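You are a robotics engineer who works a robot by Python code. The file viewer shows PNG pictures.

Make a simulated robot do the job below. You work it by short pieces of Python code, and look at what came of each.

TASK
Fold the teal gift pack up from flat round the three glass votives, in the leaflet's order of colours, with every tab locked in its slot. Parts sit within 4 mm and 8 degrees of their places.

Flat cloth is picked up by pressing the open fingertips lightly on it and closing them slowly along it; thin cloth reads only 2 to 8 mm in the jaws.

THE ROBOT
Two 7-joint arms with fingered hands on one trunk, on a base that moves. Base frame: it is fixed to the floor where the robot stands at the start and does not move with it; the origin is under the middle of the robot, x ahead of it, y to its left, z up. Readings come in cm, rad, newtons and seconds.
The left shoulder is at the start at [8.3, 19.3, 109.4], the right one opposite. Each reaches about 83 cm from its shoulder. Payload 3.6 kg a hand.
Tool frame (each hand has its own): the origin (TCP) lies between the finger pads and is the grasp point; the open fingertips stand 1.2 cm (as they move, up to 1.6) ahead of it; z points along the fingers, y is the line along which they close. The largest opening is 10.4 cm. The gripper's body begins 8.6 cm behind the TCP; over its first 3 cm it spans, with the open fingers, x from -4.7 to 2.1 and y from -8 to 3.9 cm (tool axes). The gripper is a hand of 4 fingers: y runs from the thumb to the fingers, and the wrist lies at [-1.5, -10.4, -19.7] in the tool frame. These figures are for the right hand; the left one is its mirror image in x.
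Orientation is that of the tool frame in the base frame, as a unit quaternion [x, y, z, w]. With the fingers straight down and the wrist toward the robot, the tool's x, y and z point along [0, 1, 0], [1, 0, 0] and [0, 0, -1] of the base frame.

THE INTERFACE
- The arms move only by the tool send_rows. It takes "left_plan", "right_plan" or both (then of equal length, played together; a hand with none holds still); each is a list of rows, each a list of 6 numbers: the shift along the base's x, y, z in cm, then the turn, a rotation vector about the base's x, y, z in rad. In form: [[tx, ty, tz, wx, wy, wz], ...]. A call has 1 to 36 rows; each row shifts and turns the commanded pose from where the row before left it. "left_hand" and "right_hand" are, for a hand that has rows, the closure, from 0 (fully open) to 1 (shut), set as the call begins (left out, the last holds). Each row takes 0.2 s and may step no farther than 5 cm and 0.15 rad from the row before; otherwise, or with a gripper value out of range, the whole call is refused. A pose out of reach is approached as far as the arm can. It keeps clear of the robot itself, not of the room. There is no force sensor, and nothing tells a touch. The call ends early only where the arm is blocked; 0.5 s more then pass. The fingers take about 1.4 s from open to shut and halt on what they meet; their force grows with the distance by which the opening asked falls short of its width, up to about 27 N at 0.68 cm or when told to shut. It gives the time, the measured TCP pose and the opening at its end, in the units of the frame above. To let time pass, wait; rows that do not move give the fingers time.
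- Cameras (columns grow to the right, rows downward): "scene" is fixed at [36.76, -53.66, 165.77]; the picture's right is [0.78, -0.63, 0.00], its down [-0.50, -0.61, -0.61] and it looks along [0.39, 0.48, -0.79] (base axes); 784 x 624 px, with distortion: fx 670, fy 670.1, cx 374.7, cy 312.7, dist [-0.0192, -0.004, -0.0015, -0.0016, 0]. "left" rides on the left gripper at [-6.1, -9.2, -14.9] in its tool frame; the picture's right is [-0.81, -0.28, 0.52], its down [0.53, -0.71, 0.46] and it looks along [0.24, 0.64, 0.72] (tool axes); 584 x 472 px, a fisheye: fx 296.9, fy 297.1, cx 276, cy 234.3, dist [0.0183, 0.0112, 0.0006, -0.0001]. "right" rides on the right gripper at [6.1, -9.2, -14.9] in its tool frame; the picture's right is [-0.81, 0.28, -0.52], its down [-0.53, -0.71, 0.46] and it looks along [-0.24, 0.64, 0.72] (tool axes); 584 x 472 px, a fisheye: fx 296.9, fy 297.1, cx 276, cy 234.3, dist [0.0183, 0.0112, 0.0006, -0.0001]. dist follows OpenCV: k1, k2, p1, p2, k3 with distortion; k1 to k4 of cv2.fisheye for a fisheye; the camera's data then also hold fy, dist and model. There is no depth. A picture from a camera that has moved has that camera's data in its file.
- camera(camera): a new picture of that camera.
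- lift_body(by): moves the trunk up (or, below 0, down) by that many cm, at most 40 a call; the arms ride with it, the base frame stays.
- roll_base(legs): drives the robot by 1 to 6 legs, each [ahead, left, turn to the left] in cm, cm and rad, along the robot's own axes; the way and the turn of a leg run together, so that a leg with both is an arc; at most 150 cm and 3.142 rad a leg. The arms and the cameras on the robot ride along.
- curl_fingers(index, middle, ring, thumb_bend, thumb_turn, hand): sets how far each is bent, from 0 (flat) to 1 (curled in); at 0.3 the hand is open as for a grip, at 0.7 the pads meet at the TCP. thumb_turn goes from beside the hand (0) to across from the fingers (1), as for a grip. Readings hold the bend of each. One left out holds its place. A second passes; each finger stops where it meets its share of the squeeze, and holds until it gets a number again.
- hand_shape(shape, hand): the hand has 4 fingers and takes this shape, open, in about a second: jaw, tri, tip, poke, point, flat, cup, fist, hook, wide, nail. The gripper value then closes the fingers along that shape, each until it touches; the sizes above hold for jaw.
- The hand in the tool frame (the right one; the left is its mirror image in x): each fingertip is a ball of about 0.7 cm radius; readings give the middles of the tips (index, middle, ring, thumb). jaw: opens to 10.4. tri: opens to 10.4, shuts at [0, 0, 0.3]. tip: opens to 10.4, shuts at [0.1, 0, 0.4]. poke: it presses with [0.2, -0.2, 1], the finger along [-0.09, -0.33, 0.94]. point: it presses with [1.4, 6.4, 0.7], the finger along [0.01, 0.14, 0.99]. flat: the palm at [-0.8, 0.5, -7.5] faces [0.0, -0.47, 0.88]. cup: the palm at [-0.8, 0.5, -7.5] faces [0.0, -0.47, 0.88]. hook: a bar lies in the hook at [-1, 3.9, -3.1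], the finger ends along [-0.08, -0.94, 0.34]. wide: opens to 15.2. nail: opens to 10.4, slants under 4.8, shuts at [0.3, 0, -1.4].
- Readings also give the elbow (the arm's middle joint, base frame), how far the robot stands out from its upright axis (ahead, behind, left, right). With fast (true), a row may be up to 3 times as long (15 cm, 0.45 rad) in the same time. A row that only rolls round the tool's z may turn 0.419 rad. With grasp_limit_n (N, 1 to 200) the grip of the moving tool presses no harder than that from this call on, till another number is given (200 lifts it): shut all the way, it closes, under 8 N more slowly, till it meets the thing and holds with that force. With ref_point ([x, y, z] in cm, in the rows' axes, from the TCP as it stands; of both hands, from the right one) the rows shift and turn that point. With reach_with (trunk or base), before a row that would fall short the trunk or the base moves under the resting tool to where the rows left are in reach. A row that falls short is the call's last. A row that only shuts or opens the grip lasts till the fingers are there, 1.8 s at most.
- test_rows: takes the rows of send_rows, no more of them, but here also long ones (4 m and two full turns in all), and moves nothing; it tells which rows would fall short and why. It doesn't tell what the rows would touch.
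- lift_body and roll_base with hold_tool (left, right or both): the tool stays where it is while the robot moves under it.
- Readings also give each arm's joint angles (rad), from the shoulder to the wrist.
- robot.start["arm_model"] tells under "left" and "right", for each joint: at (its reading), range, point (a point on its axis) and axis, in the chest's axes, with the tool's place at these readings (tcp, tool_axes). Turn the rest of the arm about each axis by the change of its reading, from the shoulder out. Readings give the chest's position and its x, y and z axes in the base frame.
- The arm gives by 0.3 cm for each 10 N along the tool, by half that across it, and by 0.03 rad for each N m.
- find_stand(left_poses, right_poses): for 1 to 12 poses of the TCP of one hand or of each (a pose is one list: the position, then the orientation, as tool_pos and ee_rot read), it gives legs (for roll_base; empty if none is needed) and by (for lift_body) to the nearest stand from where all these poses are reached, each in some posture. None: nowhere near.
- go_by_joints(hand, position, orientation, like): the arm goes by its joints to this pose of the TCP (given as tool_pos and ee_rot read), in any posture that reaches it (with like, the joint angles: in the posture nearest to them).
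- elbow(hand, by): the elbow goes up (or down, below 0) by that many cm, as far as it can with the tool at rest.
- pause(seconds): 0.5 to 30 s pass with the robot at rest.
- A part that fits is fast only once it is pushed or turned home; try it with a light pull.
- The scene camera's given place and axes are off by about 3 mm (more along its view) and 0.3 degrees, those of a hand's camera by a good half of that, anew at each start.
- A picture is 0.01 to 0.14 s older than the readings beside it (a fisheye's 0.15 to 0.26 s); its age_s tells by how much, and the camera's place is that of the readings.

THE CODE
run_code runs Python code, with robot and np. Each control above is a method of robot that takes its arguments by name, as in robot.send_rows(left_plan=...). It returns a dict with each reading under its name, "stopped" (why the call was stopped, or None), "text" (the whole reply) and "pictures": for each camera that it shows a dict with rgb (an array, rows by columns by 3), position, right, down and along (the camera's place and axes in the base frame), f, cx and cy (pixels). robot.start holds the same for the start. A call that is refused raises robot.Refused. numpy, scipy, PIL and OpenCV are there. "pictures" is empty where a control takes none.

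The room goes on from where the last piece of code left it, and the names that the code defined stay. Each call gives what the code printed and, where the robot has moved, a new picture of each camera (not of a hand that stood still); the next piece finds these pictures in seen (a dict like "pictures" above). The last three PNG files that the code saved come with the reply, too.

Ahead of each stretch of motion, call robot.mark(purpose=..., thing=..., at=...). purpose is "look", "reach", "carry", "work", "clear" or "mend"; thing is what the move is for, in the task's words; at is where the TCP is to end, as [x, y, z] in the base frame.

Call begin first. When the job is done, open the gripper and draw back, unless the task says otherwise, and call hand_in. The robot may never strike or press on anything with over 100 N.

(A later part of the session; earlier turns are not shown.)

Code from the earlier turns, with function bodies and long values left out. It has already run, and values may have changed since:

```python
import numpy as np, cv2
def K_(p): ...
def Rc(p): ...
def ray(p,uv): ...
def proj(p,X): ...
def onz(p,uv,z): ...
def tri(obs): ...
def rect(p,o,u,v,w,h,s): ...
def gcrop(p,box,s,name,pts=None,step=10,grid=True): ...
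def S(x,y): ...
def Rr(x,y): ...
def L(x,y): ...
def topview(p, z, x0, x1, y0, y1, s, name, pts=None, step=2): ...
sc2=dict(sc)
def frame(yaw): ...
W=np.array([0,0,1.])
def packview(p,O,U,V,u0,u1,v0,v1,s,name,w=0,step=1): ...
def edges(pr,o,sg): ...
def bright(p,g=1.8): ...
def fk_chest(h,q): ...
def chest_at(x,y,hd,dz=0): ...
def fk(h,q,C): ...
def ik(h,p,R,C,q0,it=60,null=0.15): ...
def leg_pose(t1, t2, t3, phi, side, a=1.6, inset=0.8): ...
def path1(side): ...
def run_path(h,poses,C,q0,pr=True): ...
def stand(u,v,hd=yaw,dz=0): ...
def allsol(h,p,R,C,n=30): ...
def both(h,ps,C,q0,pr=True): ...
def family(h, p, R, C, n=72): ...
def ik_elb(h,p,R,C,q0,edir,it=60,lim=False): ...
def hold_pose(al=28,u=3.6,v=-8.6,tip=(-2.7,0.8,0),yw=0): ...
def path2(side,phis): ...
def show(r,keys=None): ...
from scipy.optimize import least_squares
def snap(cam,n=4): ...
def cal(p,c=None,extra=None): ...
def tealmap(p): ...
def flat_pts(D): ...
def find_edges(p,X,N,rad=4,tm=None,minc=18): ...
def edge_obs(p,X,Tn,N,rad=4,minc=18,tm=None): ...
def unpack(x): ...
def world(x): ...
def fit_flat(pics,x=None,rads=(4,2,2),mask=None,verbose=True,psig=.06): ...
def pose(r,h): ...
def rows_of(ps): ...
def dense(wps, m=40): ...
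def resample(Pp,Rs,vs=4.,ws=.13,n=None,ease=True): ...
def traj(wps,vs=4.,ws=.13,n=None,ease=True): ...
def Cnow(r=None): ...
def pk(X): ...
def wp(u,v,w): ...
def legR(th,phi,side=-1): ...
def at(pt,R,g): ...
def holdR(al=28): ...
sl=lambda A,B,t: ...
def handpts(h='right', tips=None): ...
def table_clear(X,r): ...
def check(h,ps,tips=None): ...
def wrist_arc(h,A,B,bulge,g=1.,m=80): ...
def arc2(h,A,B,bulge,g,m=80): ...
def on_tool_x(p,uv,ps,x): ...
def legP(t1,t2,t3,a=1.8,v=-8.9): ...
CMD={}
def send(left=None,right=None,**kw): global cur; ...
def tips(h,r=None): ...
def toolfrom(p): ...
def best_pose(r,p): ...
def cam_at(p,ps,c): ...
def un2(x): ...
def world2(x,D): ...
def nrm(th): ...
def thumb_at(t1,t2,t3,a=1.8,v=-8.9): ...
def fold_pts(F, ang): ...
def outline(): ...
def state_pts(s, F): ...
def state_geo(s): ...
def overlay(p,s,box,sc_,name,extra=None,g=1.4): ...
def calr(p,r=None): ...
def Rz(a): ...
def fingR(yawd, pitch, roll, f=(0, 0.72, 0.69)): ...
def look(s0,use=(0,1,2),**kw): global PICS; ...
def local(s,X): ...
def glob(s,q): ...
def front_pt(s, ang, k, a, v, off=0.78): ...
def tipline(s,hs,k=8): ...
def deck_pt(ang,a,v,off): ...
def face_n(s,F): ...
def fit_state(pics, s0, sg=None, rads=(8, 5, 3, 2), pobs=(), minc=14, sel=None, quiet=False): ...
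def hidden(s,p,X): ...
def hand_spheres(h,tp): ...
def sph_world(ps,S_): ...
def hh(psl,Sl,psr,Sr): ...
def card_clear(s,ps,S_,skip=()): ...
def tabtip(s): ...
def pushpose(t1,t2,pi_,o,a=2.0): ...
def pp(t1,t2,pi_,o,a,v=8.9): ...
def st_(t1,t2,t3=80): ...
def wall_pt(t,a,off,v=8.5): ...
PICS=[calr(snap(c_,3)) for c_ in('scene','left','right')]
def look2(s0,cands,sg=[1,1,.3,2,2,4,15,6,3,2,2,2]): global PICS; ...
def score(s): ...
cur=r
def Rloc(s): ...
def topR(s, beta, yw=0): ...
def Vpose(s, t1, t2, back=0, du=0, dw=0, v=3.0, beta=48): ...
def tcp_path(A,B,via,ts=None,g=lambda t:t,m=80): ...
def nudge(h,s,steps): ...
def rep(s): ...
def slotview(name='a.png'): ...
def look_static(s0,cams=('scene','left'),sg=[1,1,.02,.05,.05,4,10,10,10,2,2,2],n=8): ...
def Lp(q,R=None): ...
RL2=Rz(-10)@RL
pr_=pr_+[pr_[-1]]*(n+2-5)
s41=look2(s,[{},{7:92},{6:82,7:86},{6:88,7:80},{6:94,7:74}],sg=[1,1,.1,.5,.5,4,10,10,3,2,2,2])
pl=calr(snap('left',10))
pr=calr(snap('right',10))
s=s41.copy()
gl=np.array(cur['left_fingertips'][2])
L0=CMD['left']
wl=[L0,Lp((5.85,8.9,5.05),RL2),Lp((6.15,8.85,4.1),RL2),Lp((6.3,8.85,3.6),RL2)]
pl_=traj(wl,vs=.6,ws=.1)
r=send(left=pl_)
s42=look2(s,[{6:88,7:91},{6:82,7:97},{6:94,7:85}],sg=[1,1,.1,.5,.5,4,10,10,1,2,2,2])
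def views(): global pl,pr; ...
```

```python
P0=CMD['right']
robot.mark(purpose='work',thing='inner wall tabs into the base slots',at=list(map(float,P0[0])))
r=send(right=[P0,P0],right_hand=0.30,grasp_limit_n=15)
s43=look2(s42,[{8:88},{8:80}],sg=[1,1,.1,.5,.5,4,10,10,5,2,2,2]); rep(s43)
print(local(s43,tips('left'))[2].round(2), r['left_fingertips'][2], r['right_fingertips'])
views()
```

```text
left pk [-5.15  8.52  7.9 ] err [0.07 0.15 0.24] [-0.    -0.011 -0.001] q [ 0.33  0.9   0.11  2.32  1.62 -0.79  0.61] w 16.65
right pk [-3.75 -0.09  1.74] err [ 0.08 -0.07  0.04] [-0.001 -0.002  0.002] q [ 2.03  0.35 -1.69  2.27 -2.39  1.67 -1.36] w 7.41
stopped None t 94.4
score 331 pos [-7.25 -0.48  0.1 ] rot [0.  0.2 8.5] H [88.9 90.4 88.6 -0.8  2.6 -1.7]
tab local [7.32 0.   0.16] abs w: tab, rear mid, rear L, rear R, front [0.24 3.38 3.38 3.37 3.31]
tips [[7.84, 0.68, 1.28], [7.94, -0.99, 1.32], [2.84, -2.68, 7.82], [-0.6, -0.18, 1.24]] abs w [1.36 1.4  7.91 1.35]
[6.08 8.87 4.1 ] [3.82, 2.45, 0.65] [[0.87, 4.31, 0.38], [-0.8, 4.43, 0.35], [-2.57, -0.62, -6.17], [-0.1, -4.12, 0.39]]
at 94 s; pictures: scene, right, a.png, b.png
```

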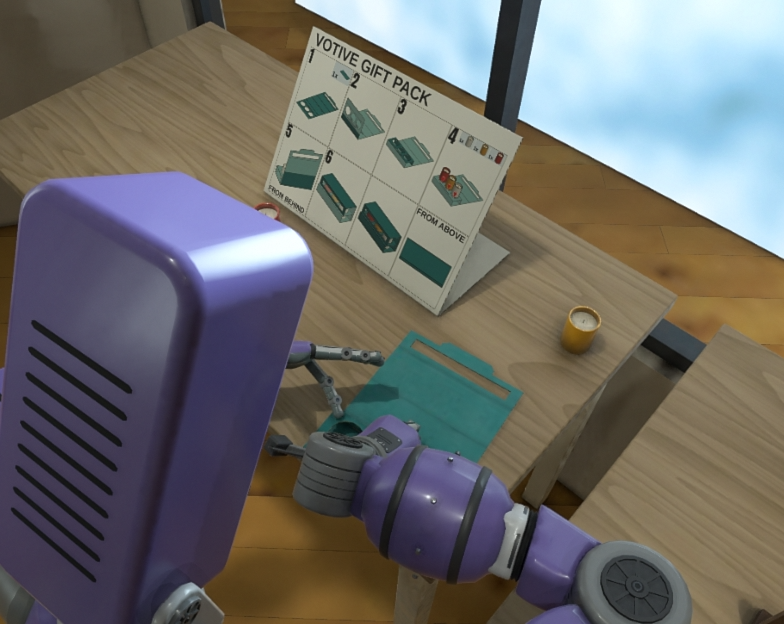

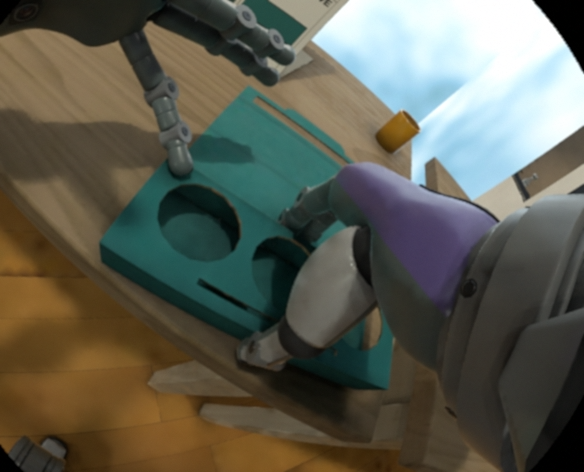

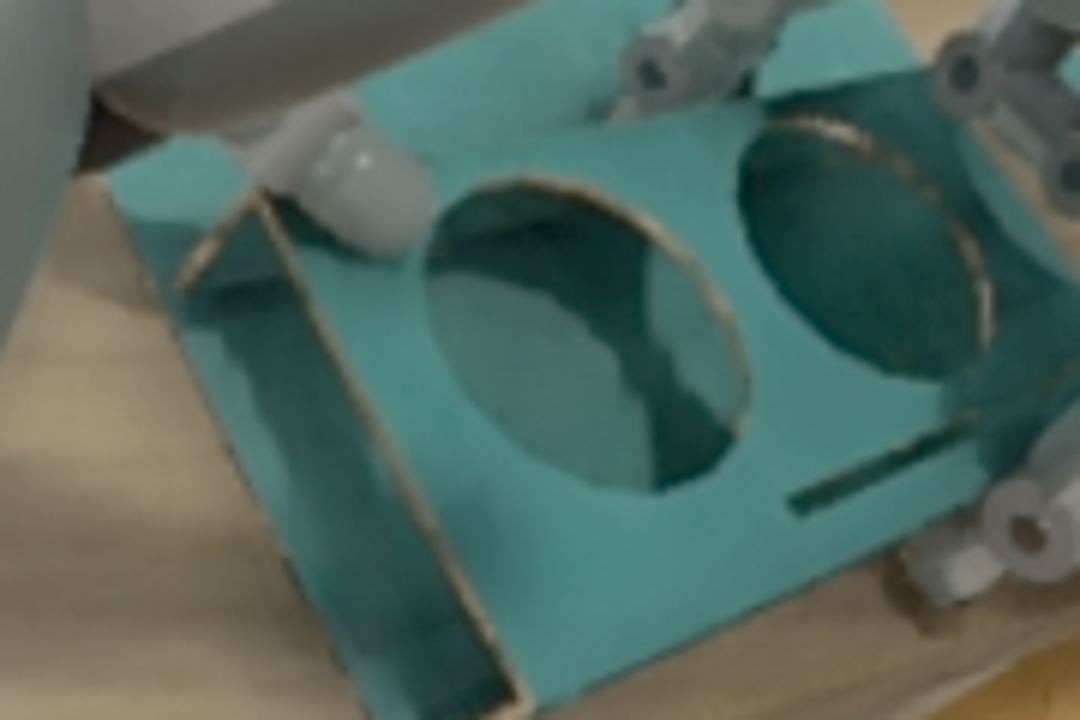

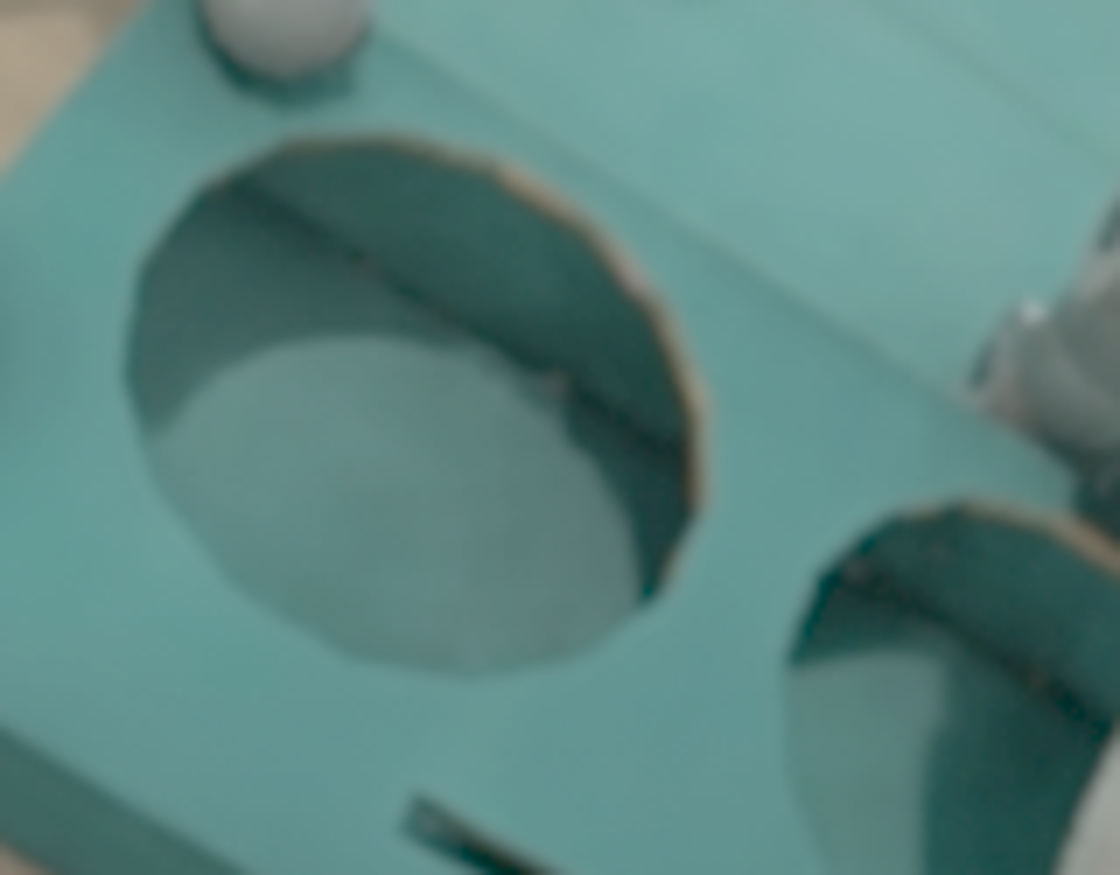

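```python
prev=pr
pl_=nudge('left',s43,[(0,0,-.3),(0,0,-.6),(0,0,-.9),(0,0,-1.0),(0,0,-1.0)])
robot.mark(purpose='work',thing='press the inner wall tabs home',at=list(map(float,pl_[-1][0])))
r=send(left=pl_)
s44=look(s43,sg=[1,1,.1,.5,.5,4,10,10,5,2,2,2]); rep(s44)
print(local(s44,tips('left'))[2].round(2), r['left_fingertips'][2], r['right_fingertips'])
views()
```

```text
left pk [-4.89  8.54  7.59] err [0.34 0.17 0.93] [ 0.007 -0.03   0.006] q [ 0.32  0.89  0.1   2.31  1.62 -0.78  0.58] w 16.65
right pk [-3.78  0.01  1.69] err [ 0.05  0.03 -0.01] [-0.    -0.007  0.   ] q [ 2.03  0.35 -1.69  2.27 -2.39  1.67 -1.35] w 7.35
stopped None t 95.9
[120, 99, 133] med 0.33 pos [-7.26 -0.43  0.08] rot [0.2 0.2 8.2] H [87.6 92.2 87.1 -1.3  3.2 -1.6]
tab local [7.31 0.   0.11] abs w: tab, rear mid, rear L, rear R, front [0.16 3.3  3.33 3.26 3.28]
tips [[7.87, 0.78, 1.27], [8.04, -1.01, 1.22], [2.72, -2.59, 7.41], [-0.91, -0.06, 1.31]] abs w [1.33 1.27 7.47 1.39]
[6.08 8.74 4.11] [3.49, 2.21, 0.71] [[0.88, 4.36, 0.39], [-0.9, 4.54, 0.45], [-2.57, -0.7, -5.78], [-0.04, -4.41, 0.27]]
at 96 s; pictures: scene, left, a.png, b.png
```

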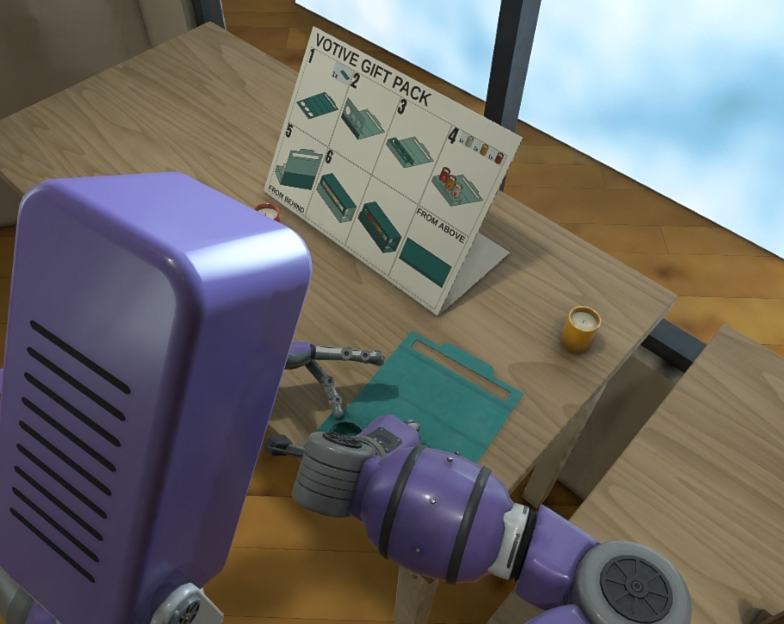

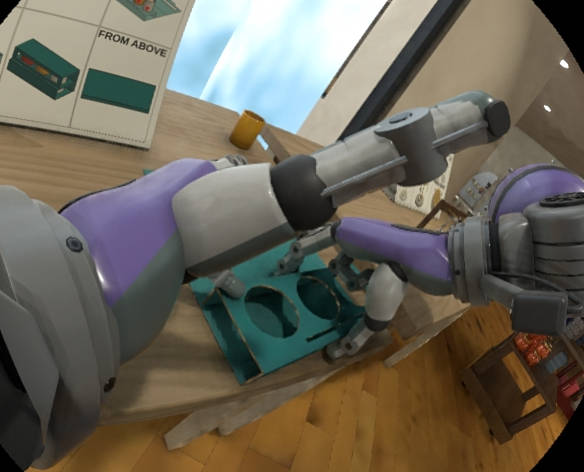

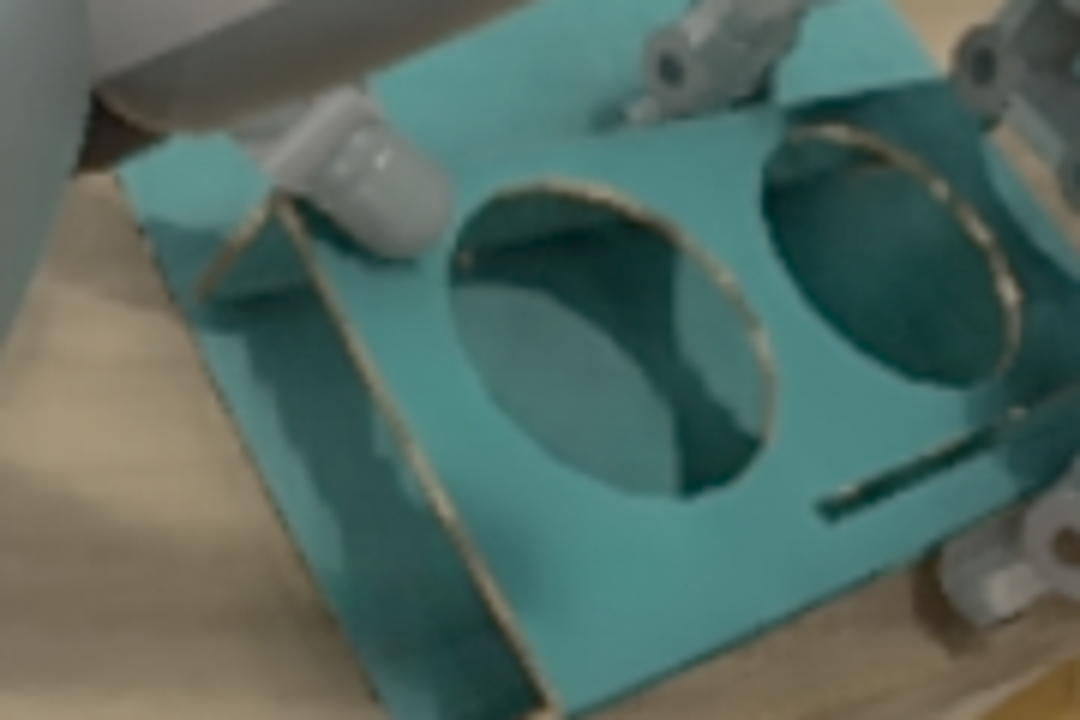

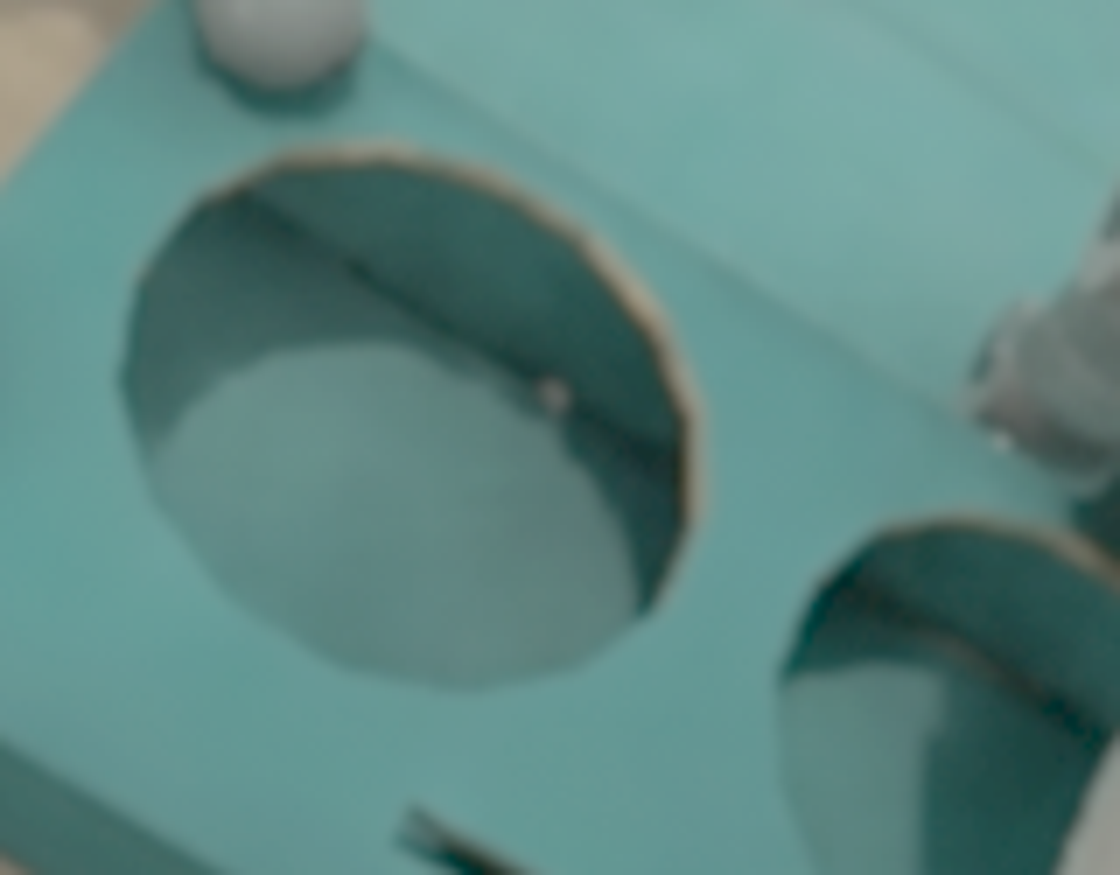

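```python
pl=calr(snap('left',24))
box=(180,275,235,325)
gcrop(bright(pl,1.8),box,20,'a.png',step=5)
pts=[glob(s44,(7.28,9.81,w_)) for w_ in (-.2,0,.2,.4,1,2,3.11)]+[glob(s44,(u_,9.81,-.1)) for u_ in (5,6,8,9)]
gcrop(bright(pl,1.8),box,20,'b.png',pts=np.array(pts),step=5)
print(proj(pl,np.array(pts)).round(1))
```

```text
[[199.2 308.1]
 [200.  306.8]
 [200.9 305.4]
 [201.7 304.1]
 [204.3 300. ]
 [208.8 292.7]
 [214.1 284.1]
 [211.3 331.2]
 [206.  320.6]
 [196.2 300.2]
 [191.7 290.5]]
at 96 s; pictures: a.png, b.png
```

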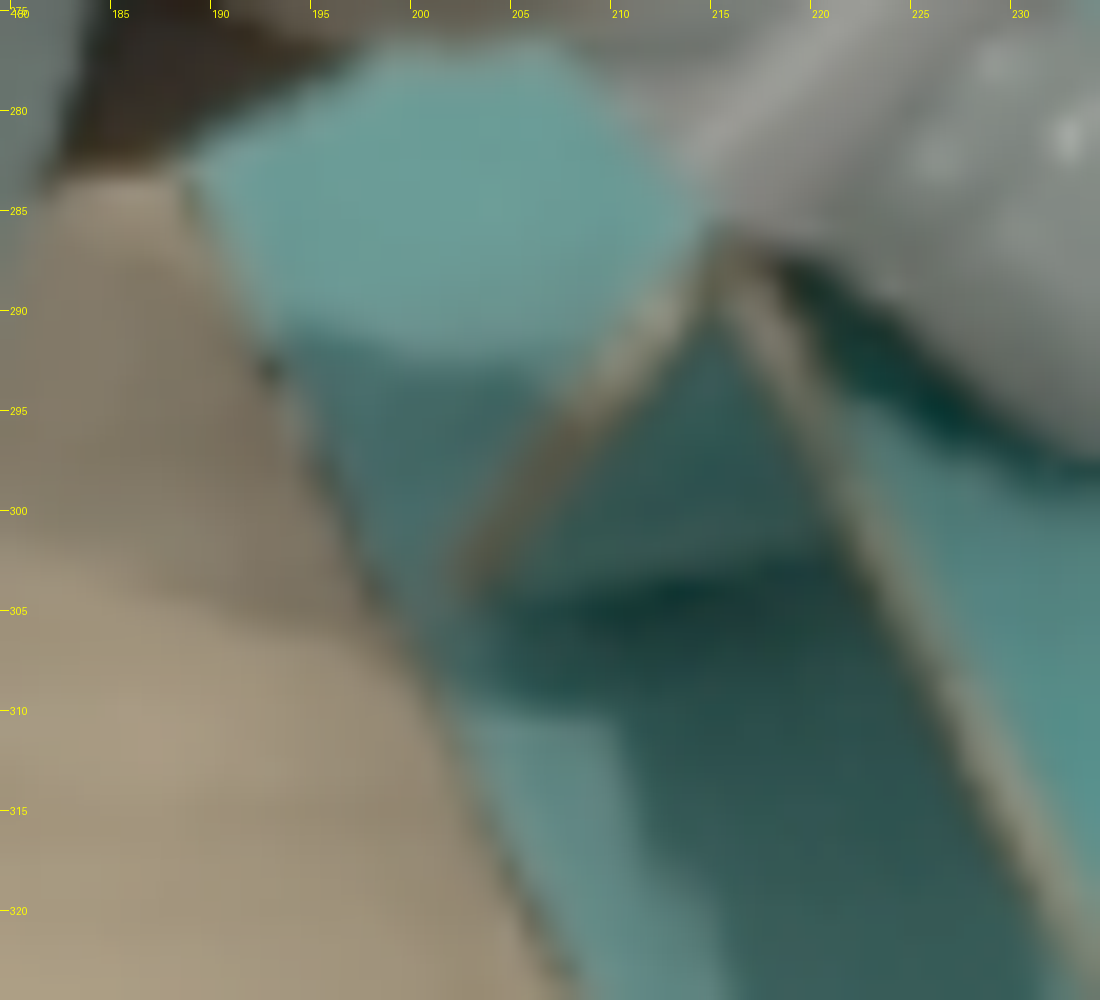

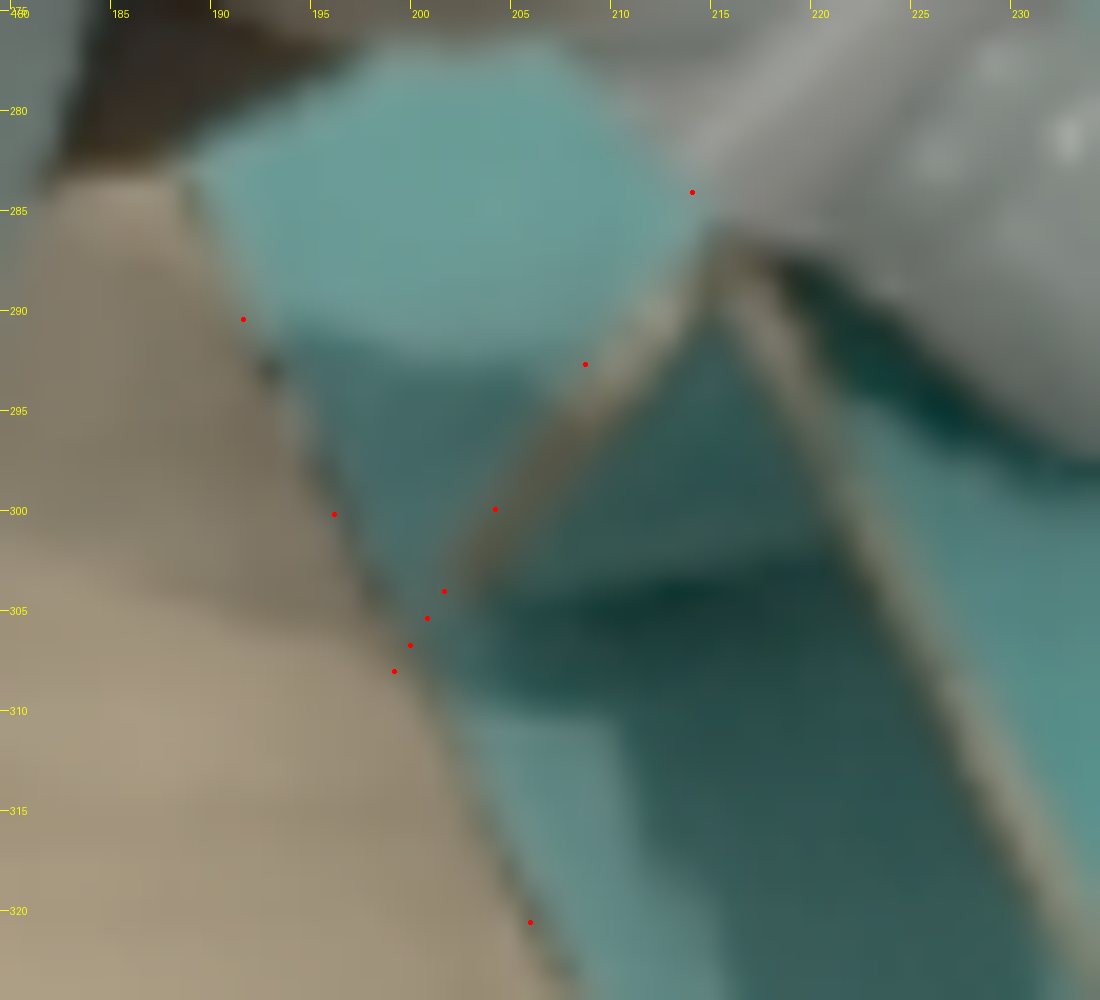

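```python
P44=(pl,pr)
pl_=nudge('left',s44,[(0,0,.4),(0,0,.9),(0,0,1.4),(0,0,1.8),(0,0,2.0),(0,0,2.0)])
robot.mark(purpose='work',thing='try whether the inner wall tabs hold',at=list(map(float,pl_[-1][0])))
r=send(left=pl_,right=[CMD['right']]*len(pl_),right_hand=0.18)
s45=look2(s44,[{},{7:87,8:80},{7:88}],sg=[1,1,.1,.5,.5,4,10,10,5,2,2,2]); rep(s45)
print(local(s45,tips('left'))[2].round(2), r['left_fingertips'][2], r['right_fingertips'])
views()
```

```text
left pk [-5.24  8.37  8.7 ] err [-0.02  0.    0.04] [ 0.003 -0.001 -0.006] q [ 0.35  0.92  0.11  2.33  1.62 -0.8   0.65] w 16.65
right pk [-3.73  0.    1.7 ] err [0.1  0.02 0.  ] [-0.001 -0.004  0.   ] q [ 2.04  0.35 -1.69  2.27 -2.39  1.67 -1.35] w 8.4
stopped None t 97.4
score 304 pos [-7.22 -0.44  0.14] rot [0.5 0.1 8.3] H [86.1 93.6 71.  -2.3  3.6 -1.2]
tab local [8.09 0.   0.28] abs w: tab, rear mid, rear L, rear R, front [0.41 3.37 3.45 3.29 3.34]
tips [[8.38, 0.81, 1.16], [8.45, -0.97, 1.12], [2.75, -2.56, 7.15], [-1.42, -0.02, 1.21]] abs w [1.3  1.24 7.26 1.35]
[6.26 8.78 4.44] [4.17, 2.81, 0.67] [[0.92, 4.85, 0.42], [-0.86, 4.94, 0.48], [-2.57, -0.71, -5.56], [-0.02, -4.94, 0.33]]
at 97 s; pictures: scene, right, left, a.png, b.png
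```

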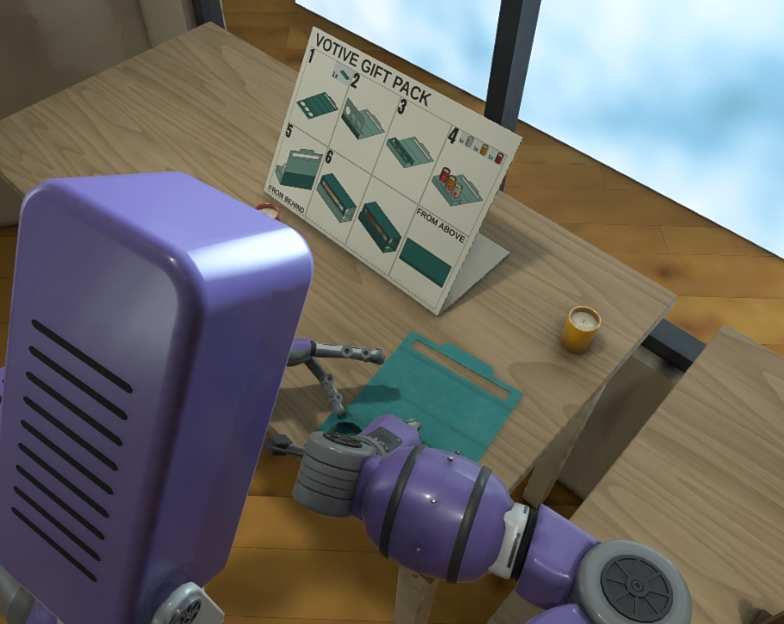

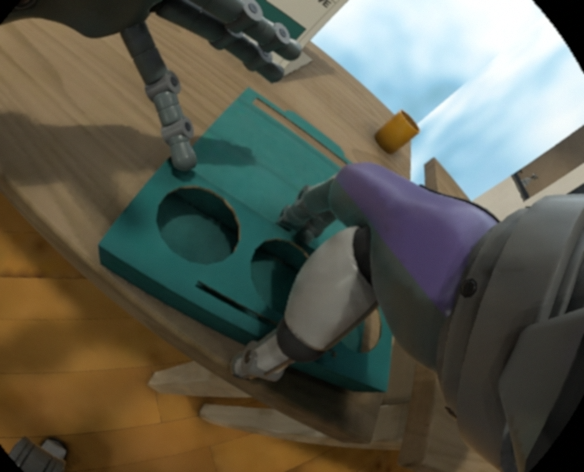

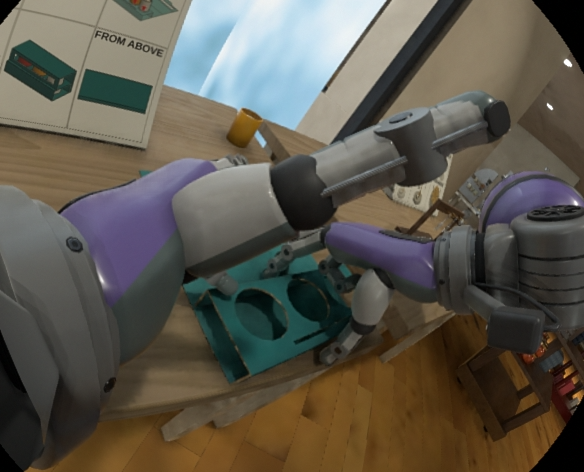

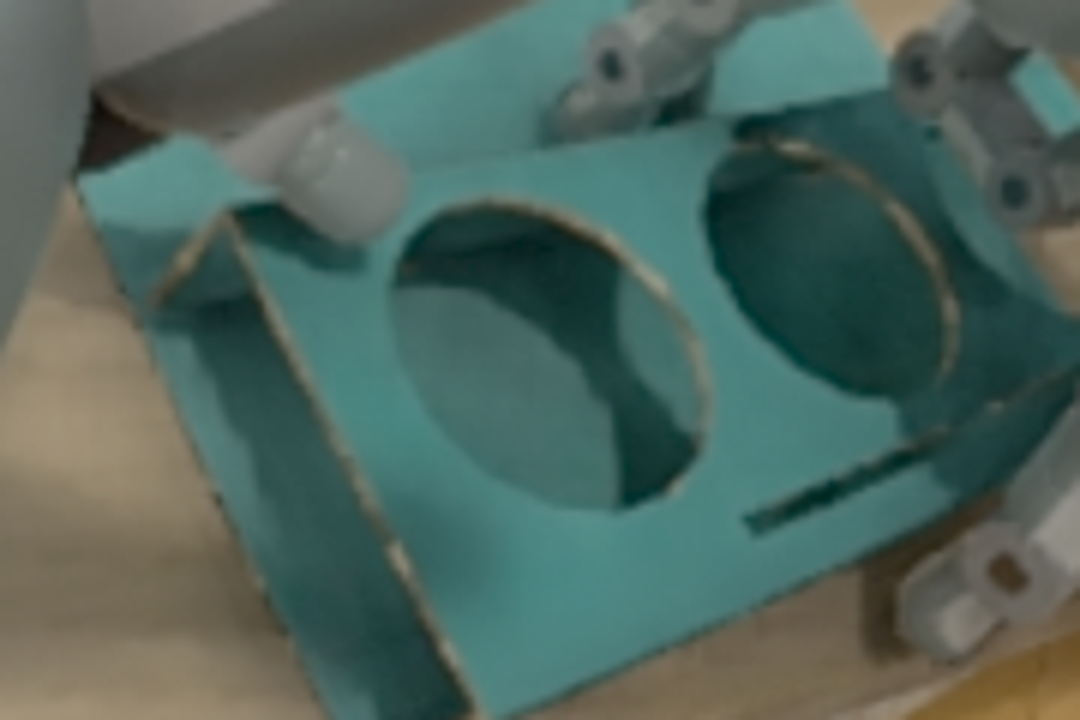

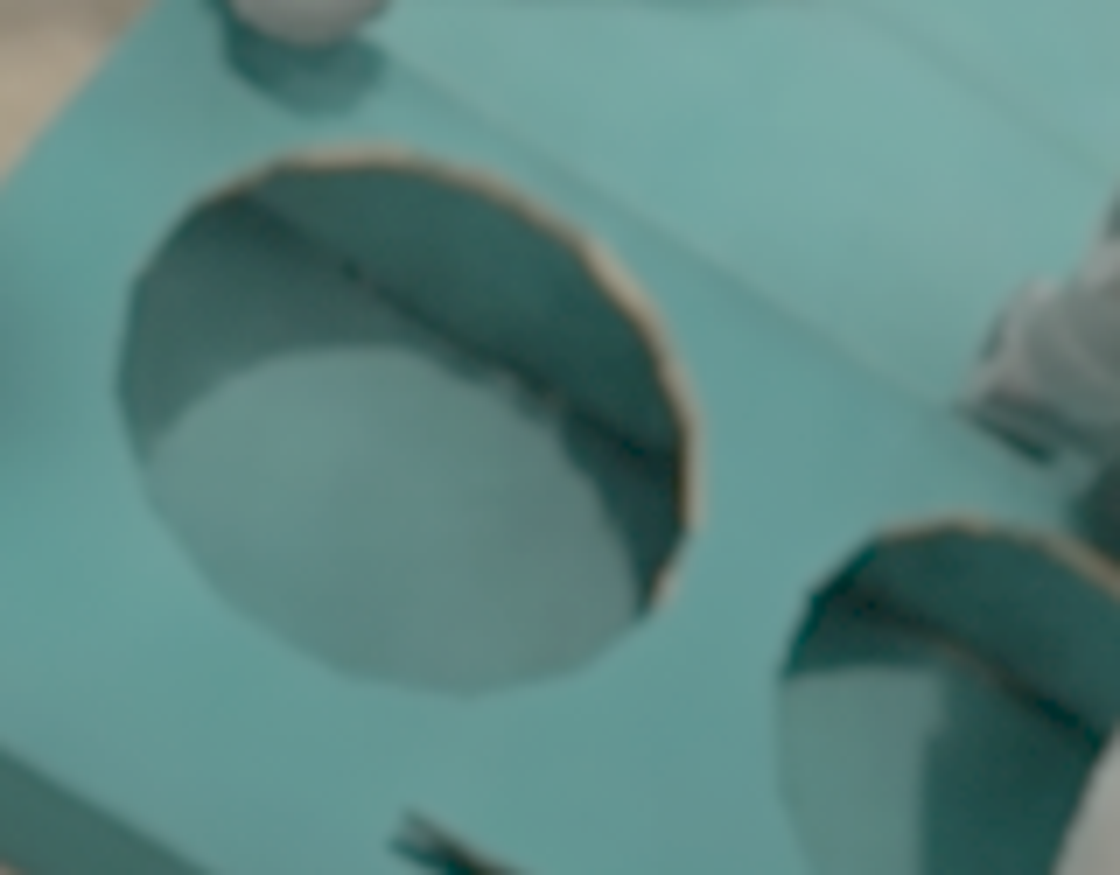

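```python
p0=cal(sc2)
for nm,c_ in (('red',(74.1,20.6)),('white',(68,34)),('amber',(98,-27))):
    q=proj(p0,np.array([[c_[0],c_[1],85.]]))[0]; print(nm,q)
    gcrop(p0,(int(q[0])-30,int(q[1])-32,int(q[0])+30,int(q[1])+32),14,nm+'.png',step=5)
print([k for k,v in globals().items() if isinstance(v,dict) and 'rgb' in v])
```

```text
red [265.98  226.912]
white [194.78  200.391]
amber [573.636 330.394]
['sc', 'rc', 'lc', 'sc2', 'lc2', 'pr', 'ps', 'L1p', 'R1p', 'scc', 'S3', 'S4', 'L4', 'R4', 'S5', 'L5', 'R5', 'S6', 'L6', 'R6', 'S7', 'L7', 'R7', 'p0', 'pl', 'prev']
at 97 s; pictures: red.png, white.png, amber.png
```

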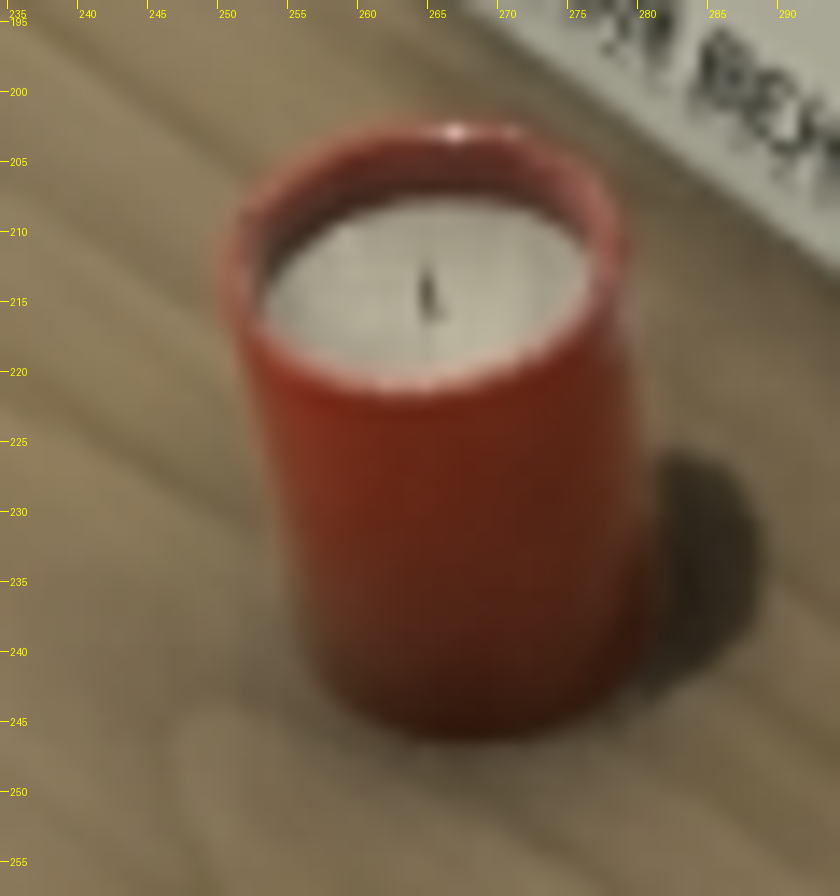

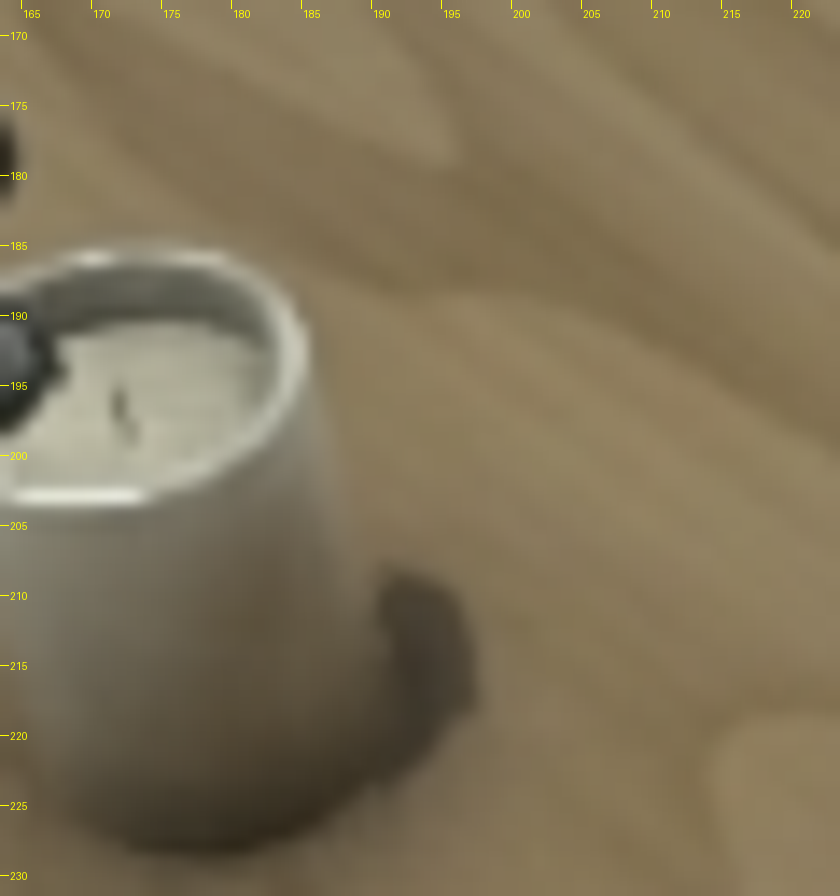

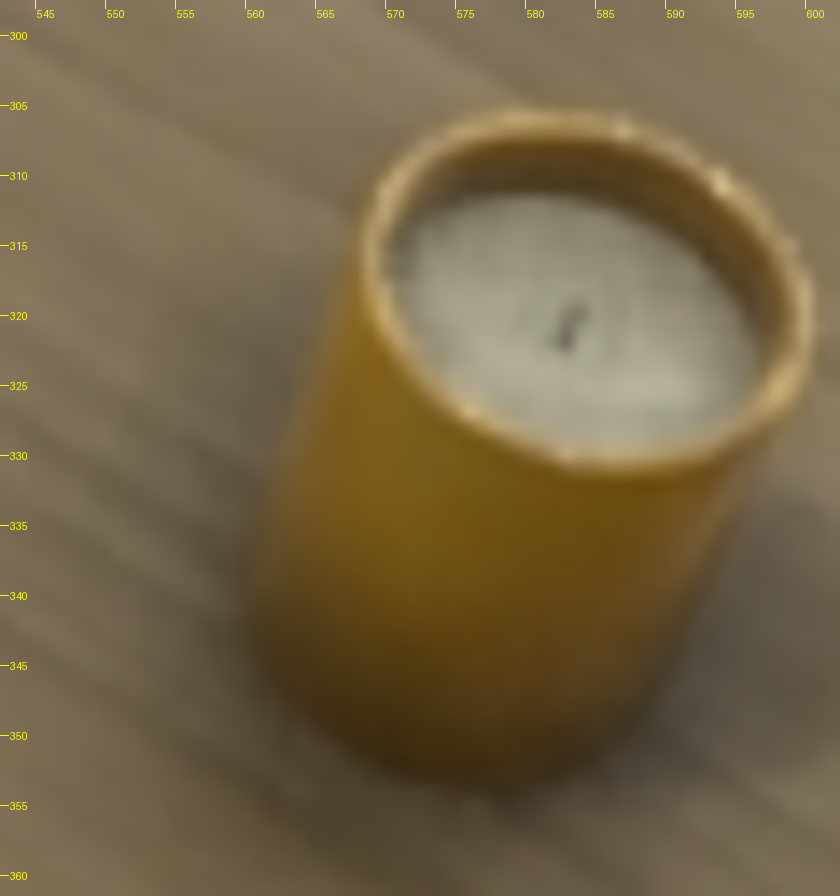

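```python
VO={'amber':((543,298),[(358,255),(385,180),(440,128),(530,106),(630,120),(725,172),(795,245),(815,320),(795,400),(715,455),(615,476),(520,455),(440,405),(378,330)],[(245,600),(265,670),(330,740),(410,783),(490,795),(570,780),(640,725)]),
'red':((235,194),[(220,275),(245,200),(320,143),(420,120),(520,125),(595,170),(628,245),(600,315),(520,370),(400,395),(300,375),(240,330)],[(300,650),(345,705),(410,735),(480,743),(560,728),(620,690)]),
'white':((164,168),[(0,275),(70,248),(150,242),(240,255),(295,305),(310,355),(285,425),(220,478),(130,503),(30,505)],[(75,815),(130,845),(200,857),(280,843),(350,805)])}
ZT=81.87
def vres(x):
    out=[]
    for i,(k,(o,top,bot)) in enumerate(VO.items()):
        c_=x[3+2*i:5+2*i]
        for pts,z,r_ in((top,ZT+x[0],x[1]),(bot,ZT,x[2])):
            uv=np.array(o)+np.array(pts)/14-.5
            X=np.array([np.ravel(onz(p0,q,z)) for q in uv]); out+=list(np.linalg.norm(X[:,:2]-c_,axis=1)-r_)
    return np.array(out)
sol=least_squares(vres,[6,2.2,2.1,98,-27,74,20,65,37]); print(sol.x.round(2),np.abs(sol.fun).max().round(2))
VP={k:sol.x[3+2*i:5+2*i] for i,k in enumerate(VO)}
for k in VP: print(k,pk(np.r_[VP[k],82]).round(1))
```

```text
[  6.04   2.42   2.29  98.79 -27.51  74.59  21.06  64.58  34.73] 0.08
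amber [33.2 -6.8 -0. ]
red [15.1 44.4 -0. ]
white [ 6.9 59.2 -0. ]
at 97 s; pictures: none, as the robot has not moved
```

```python
print(cur['left_shape'],cur['right_shape'],cur['chest position'],cur['trunk travel left (down, up)'],cur['stands out'])
AM=robot.start['arm_model']; print([(j['range']) for j in AM['left']['joints']] if 'joints' in AM['left'] else AM['left'])
def TD(yaw,p):
    a=np.radians(p); z=np.array([np.sin(a),0,-np.cos(a)]); y=np.array([np.cos(a),0,np.sin(a)]); return Rz(yaw)@np.array([np.cross(y,z),y,z]).T
sT=np.array([-3.9,-2.0,0,0,0,0,88,92,88,0,0,0.])
def tst(h,seq):
    ps=[CMD[h]]+seq; r_=robot.test_rows(**{h+'_plan':rows_of(ps)}); print(h,r_['text'].split('\n')[0:3])
Wp=np.r_[VP['white'],86.9]; Rp=np.r_[VP['red'],86.9]; Ap=np.r_[VP['amber'],86.9]
up=np.array([0,0,7.])
tst('left',[(CMD['left'][0]+np.array([2,8,5]),CMD['left'][1]),(Wp+up,TD(40,6)),(Wp,TD(40,6)),(Wp+up,TD(40,6)),(glob(sT,(4.1,-6,12)),TD(-5,6)),(glob(sT,(4.1,-6,5)),TD(-5,6))])
tst('left',[(CMD['left'][0]+np.array([2,8,5]),CMD['left'][1]),(Rp+up,TD(40,6)),(Rp,TD(40,6)),(Rp+up,TD(40,6)),(glob(sT,(4.1,6,12)),TD(-5,6)),(glob(sT,(4.1,6,5)),TD(-5,6))])
tst('right',[(CMD['right'][0]+up,CMD['right'][1]),(Ap+up,TD(20,6)),(Ap,TD(20,6)),(Ap+up,TD(20,6)),(glob(sT,(4.1,0,12)),TD(15,6)),(glob(sT,(4.1,0,5)),TD(15,6))])
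```

```text
fingers tri [27.54, -33.04, 110.44] [-32.5, 21.1] [51.3, 27.9, 52.2, 33.6]
{'at': [1.74777, 0.70529, -0.54559, 2.04779, 0.95714, -2.0101, 0.79919], 'range': [[-1.15192, 2.96706], [-0.40143, 2.56563], [-2.56563, 2.56563], [0.03491, 2.51327], [-2.86234, 2.86234], [-2.00713, 2.00713], [-3.00197, 3.00197]], 'point': [[2.0, 12.46, 0.0], [2.0, 19.26, 0.0], [9.02, 25.33, 1.25], [25.91, 38.34, 6.81], [26.4, 33.51, 15.17], [22.81, 20.81, 29.63], [27.98, 20.81, 27.75]], 'axis': [[0.0, -1.0, 0.0], [-0.176, 0.0, 0.9844], [-0.7495, -0.6483, -0.134], [0.6369, -0.6508, -0.4133], [0.1835, 0.6486, -0.7386], [-0.2454, -0.6974, -0.6734], [-0.9396, 0.0, 0.3424]], 'slides': [False, False, False, False, False, False, False], 'tcp': [42.31, 19.3, 18.77], 'tool_axes': [[0.0, 1.0, -0.0001], [0.8389, 0.0, 0.5443], [0.5443, 0.0, -0.8389]]}
left ['left hand would fall short: row 5, 6 (row 5: the arm would meet the other arm; short by 11.2 cm and 0.122 rad; the last pose is in reach with the trunk moved by -15.0 cm; with reach_with the robot looks for a place from which the rows are in reach)', 'left fingertips at the last pose, as now bent (base frame): [[75.6, -34.8, 90.7], [76.6, -32.6, 90.1], [69.4, -28.9, 86.7], [60.1, -43.1, 95.4]]']
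left ['left hand would fall short: row 6 (row 6: the arm would meet the other arm; short by 5.3 cm and 0.0 rad; the last pose is in reach with the trunk moved by -10.0 cm; with reach_with the robot looks for a place from which the rows are in reach)', 'left fingertips at the last pose, as now bent (base frame): [[74.1, -22.9, 90.7], [75.1, -20.7, 90.1], [68.0, -17.0, 86.7], [58.6, -31.2, 95.4]]']
right ['every row is in reach', 'right fingertips at the last pose, as now bent (base frame): [[70.1, -24.8, 87.2], [70.6, -26.5, 87.2], [65.0, -29.6, 92.6], [60.8, -28.2, 86.2]]']
at 97 s; pictures: scene
```

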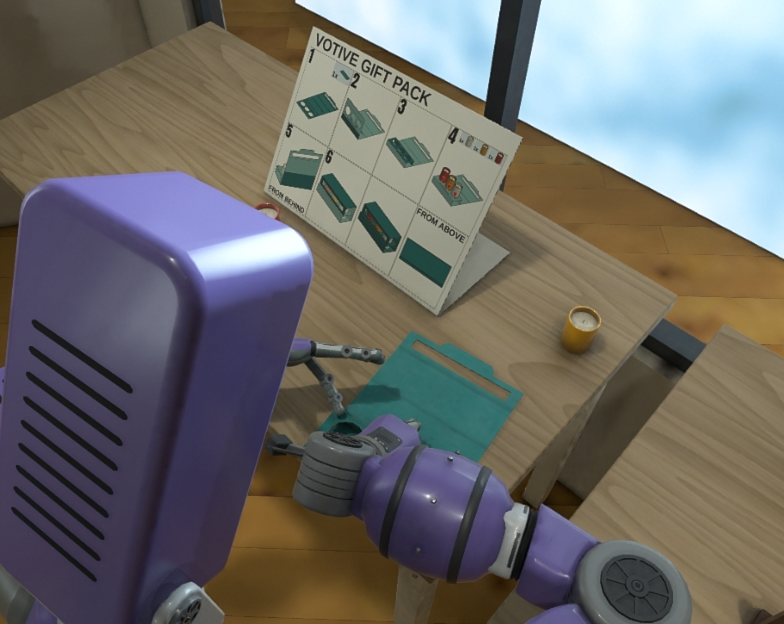

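```python
s45=fit_state(PICS,np.r_[s45[:2],0,0,0,s45[5],87,93,87,0,0,0],sg=[1,1,.05,.1,.1,4,5,5,.1,.1,.1,.1])
def rel(s_from,s_to,ps):
    Ra,Rb=Rloc(s_from),Rloc(s_to); return (glob(s_to,local(s_from,ps[0])),Rb@Ra.T@ps[1])
def pad(a,n): return a+[a[-1]]*(n+1-len(a))
def both(l,r_):
    n=max(len(l),len(r_))-1; return pad(l,n),pad(r_,n)
def T2(l=None,r_=None):
    a={}
    if l is not None: a['left_plan']=rows_of(l)
    if r_ is not None: a['right_plan']=rows_of(r_)
    print(robot.test_rows(**a)['text'].split('\n')[0])
L0=CMD['left']; P0=CMD['right']
Wh=(Wp+np.array([0,0,7.5]),TD(40,6))
Pp,Rs=tcp_path(L0,Wh,[L0[0]+np.array([1.5,5,4]),np.array([62,5,97.5]),np.array([63.5,25,97])],g=lambda t:np.clip((t-.06)/.85,0,1))
lp=resample(Pp,Rs,vs=4.2,ws=.135); print(len(lp))
sa=s45.copy(); sa[2:5]=0
P1=rel(sa,sT,P0); P1=(P1[0]+np.array([0,0,.1]),P1[1])
rp=traj([P0,P1],vs=.9,ws=.04); print(len(rp),pk(P1[0]))
l1=lp[:4]; l2=lp[3:]
l_,r_=both(lp,[P0]*3+rp); T2(l_,r_)
print(check('left',lp))
```

```text
[120, 97, 131] med 0.4 pos [-7.24 -0.45  0.14] rot [0.4 0.3 8.2] H [86.1 93.3 87.  -0.  -0.   0. ]
16
8 [-0.46  -2.065  1.8  ]
every row is in reach
[(7.0, 6), (8.7, 6), (11.4, 6), (13.1, 6), (14.6, 6), (15.8, 6), (16.7, 6), (17.3, 6), (17.8, 6), (18.3, 6), (18.7, 6), (19.0, 6), (19.1, 6), (18.4, 6), (17.5, 6), (17.0, 6)]
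at 97 s; pictures: scene
```

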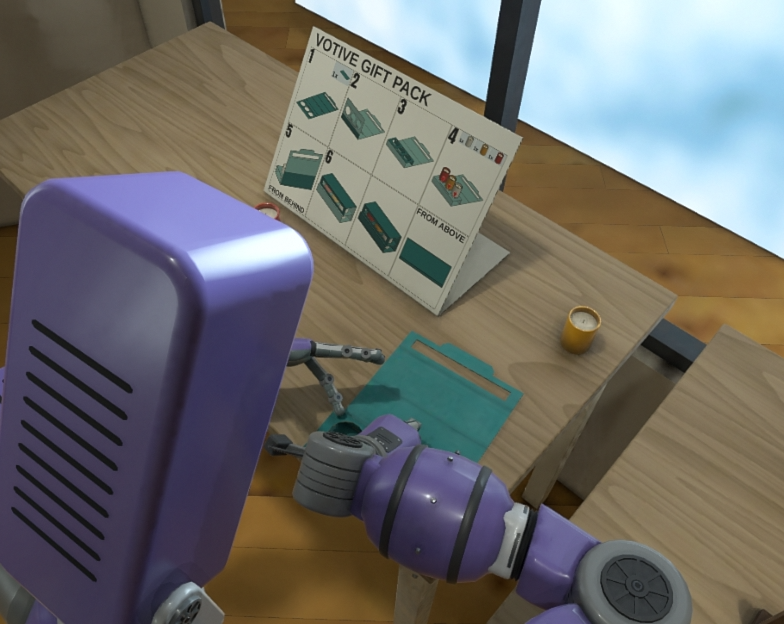

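```python
L1=(L0[0]+np.array([1.,5,4]),L0[1])
l1=traj([L0,L1],n=4)
robot.mark(purpose='reach',thing='tray of the gift pack; left hand toward the white votive',at=list(map(float,P0[0])))
r=send(left=l1,right=[P0]*5,right_hand=0.31,grasp_limit_n=8)
Pp,Rs=tcp_path(L1,Wh,[np.array([62,5,97.]),np.array([63.5,25,97])],g=lambda t:np.clip(t/.9,0,1))
l2=resample(Pp,Rs,vs=4.2,ws=.135)
l_,r_=both(l2,rp)
robot.mark(purpose='carry',thing='gift pack back from the table edge; left hand to the white votive',at=list(map(float,P1[0])))
r=send(left=l_,right=r_,left_hand=0.25)
print(r['left_shape'],r['left_fingertips'])
s46=look(sT,use=(0,2),sg=[1,1,.1,.3,.3,4,5,5,.1,1,1,1])
overlay(PICS[2],s46,(60,60,420,420),3,'a.png')
```

```text
left pk [-3.63 13.29 12.83] err [-0.02  0.08  0.17] [ 0.003  0.003 -0.005] q [ 0.37  0.98  0.29  2.24  1.84 -0.92  0.59] w 16.65
right pk [-3.73  0.    1.69] err [ 0.1   0.02 -0.01] [-0.    -0.007  0.   ] q [ 2.04  0.35 -1.69  2.27 -2.39  1.67 -1.35] w 7.19
stopped None t 98.7
left pk [ 6.82 59.29 12.33] err [-0.06  0.09 -0.02] [-0.003 -0.    -0.002] q [ 0.11  1.65  0.5   1.38  1.29 -0.94  0.53] w 7.98
right pk [-0.34 -2.15  1.93] err [ 0.12 -0.09  0.13] [ 0.    -0.006 -0.005] q [ 2.04  0.39 -1.67  2.2  -2.37  1.68 -1.33] w 7.07
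stopped None t 102.0
jaw [[-0.57, 4.65, 0.32], [1.08, 4.63, 0.43], [2.76, 4.7, 0.09], [0.04, -4.75, 0.3]]
[117, 139] med 0.19 pos [-4.   -2.07  0.28] rot [ 0.1  0.2 -0.1] H [87.2 92.4 88.  -0.1  0.2 -0.1]
at 102 s; pictures: scene, right, left, a.png
```

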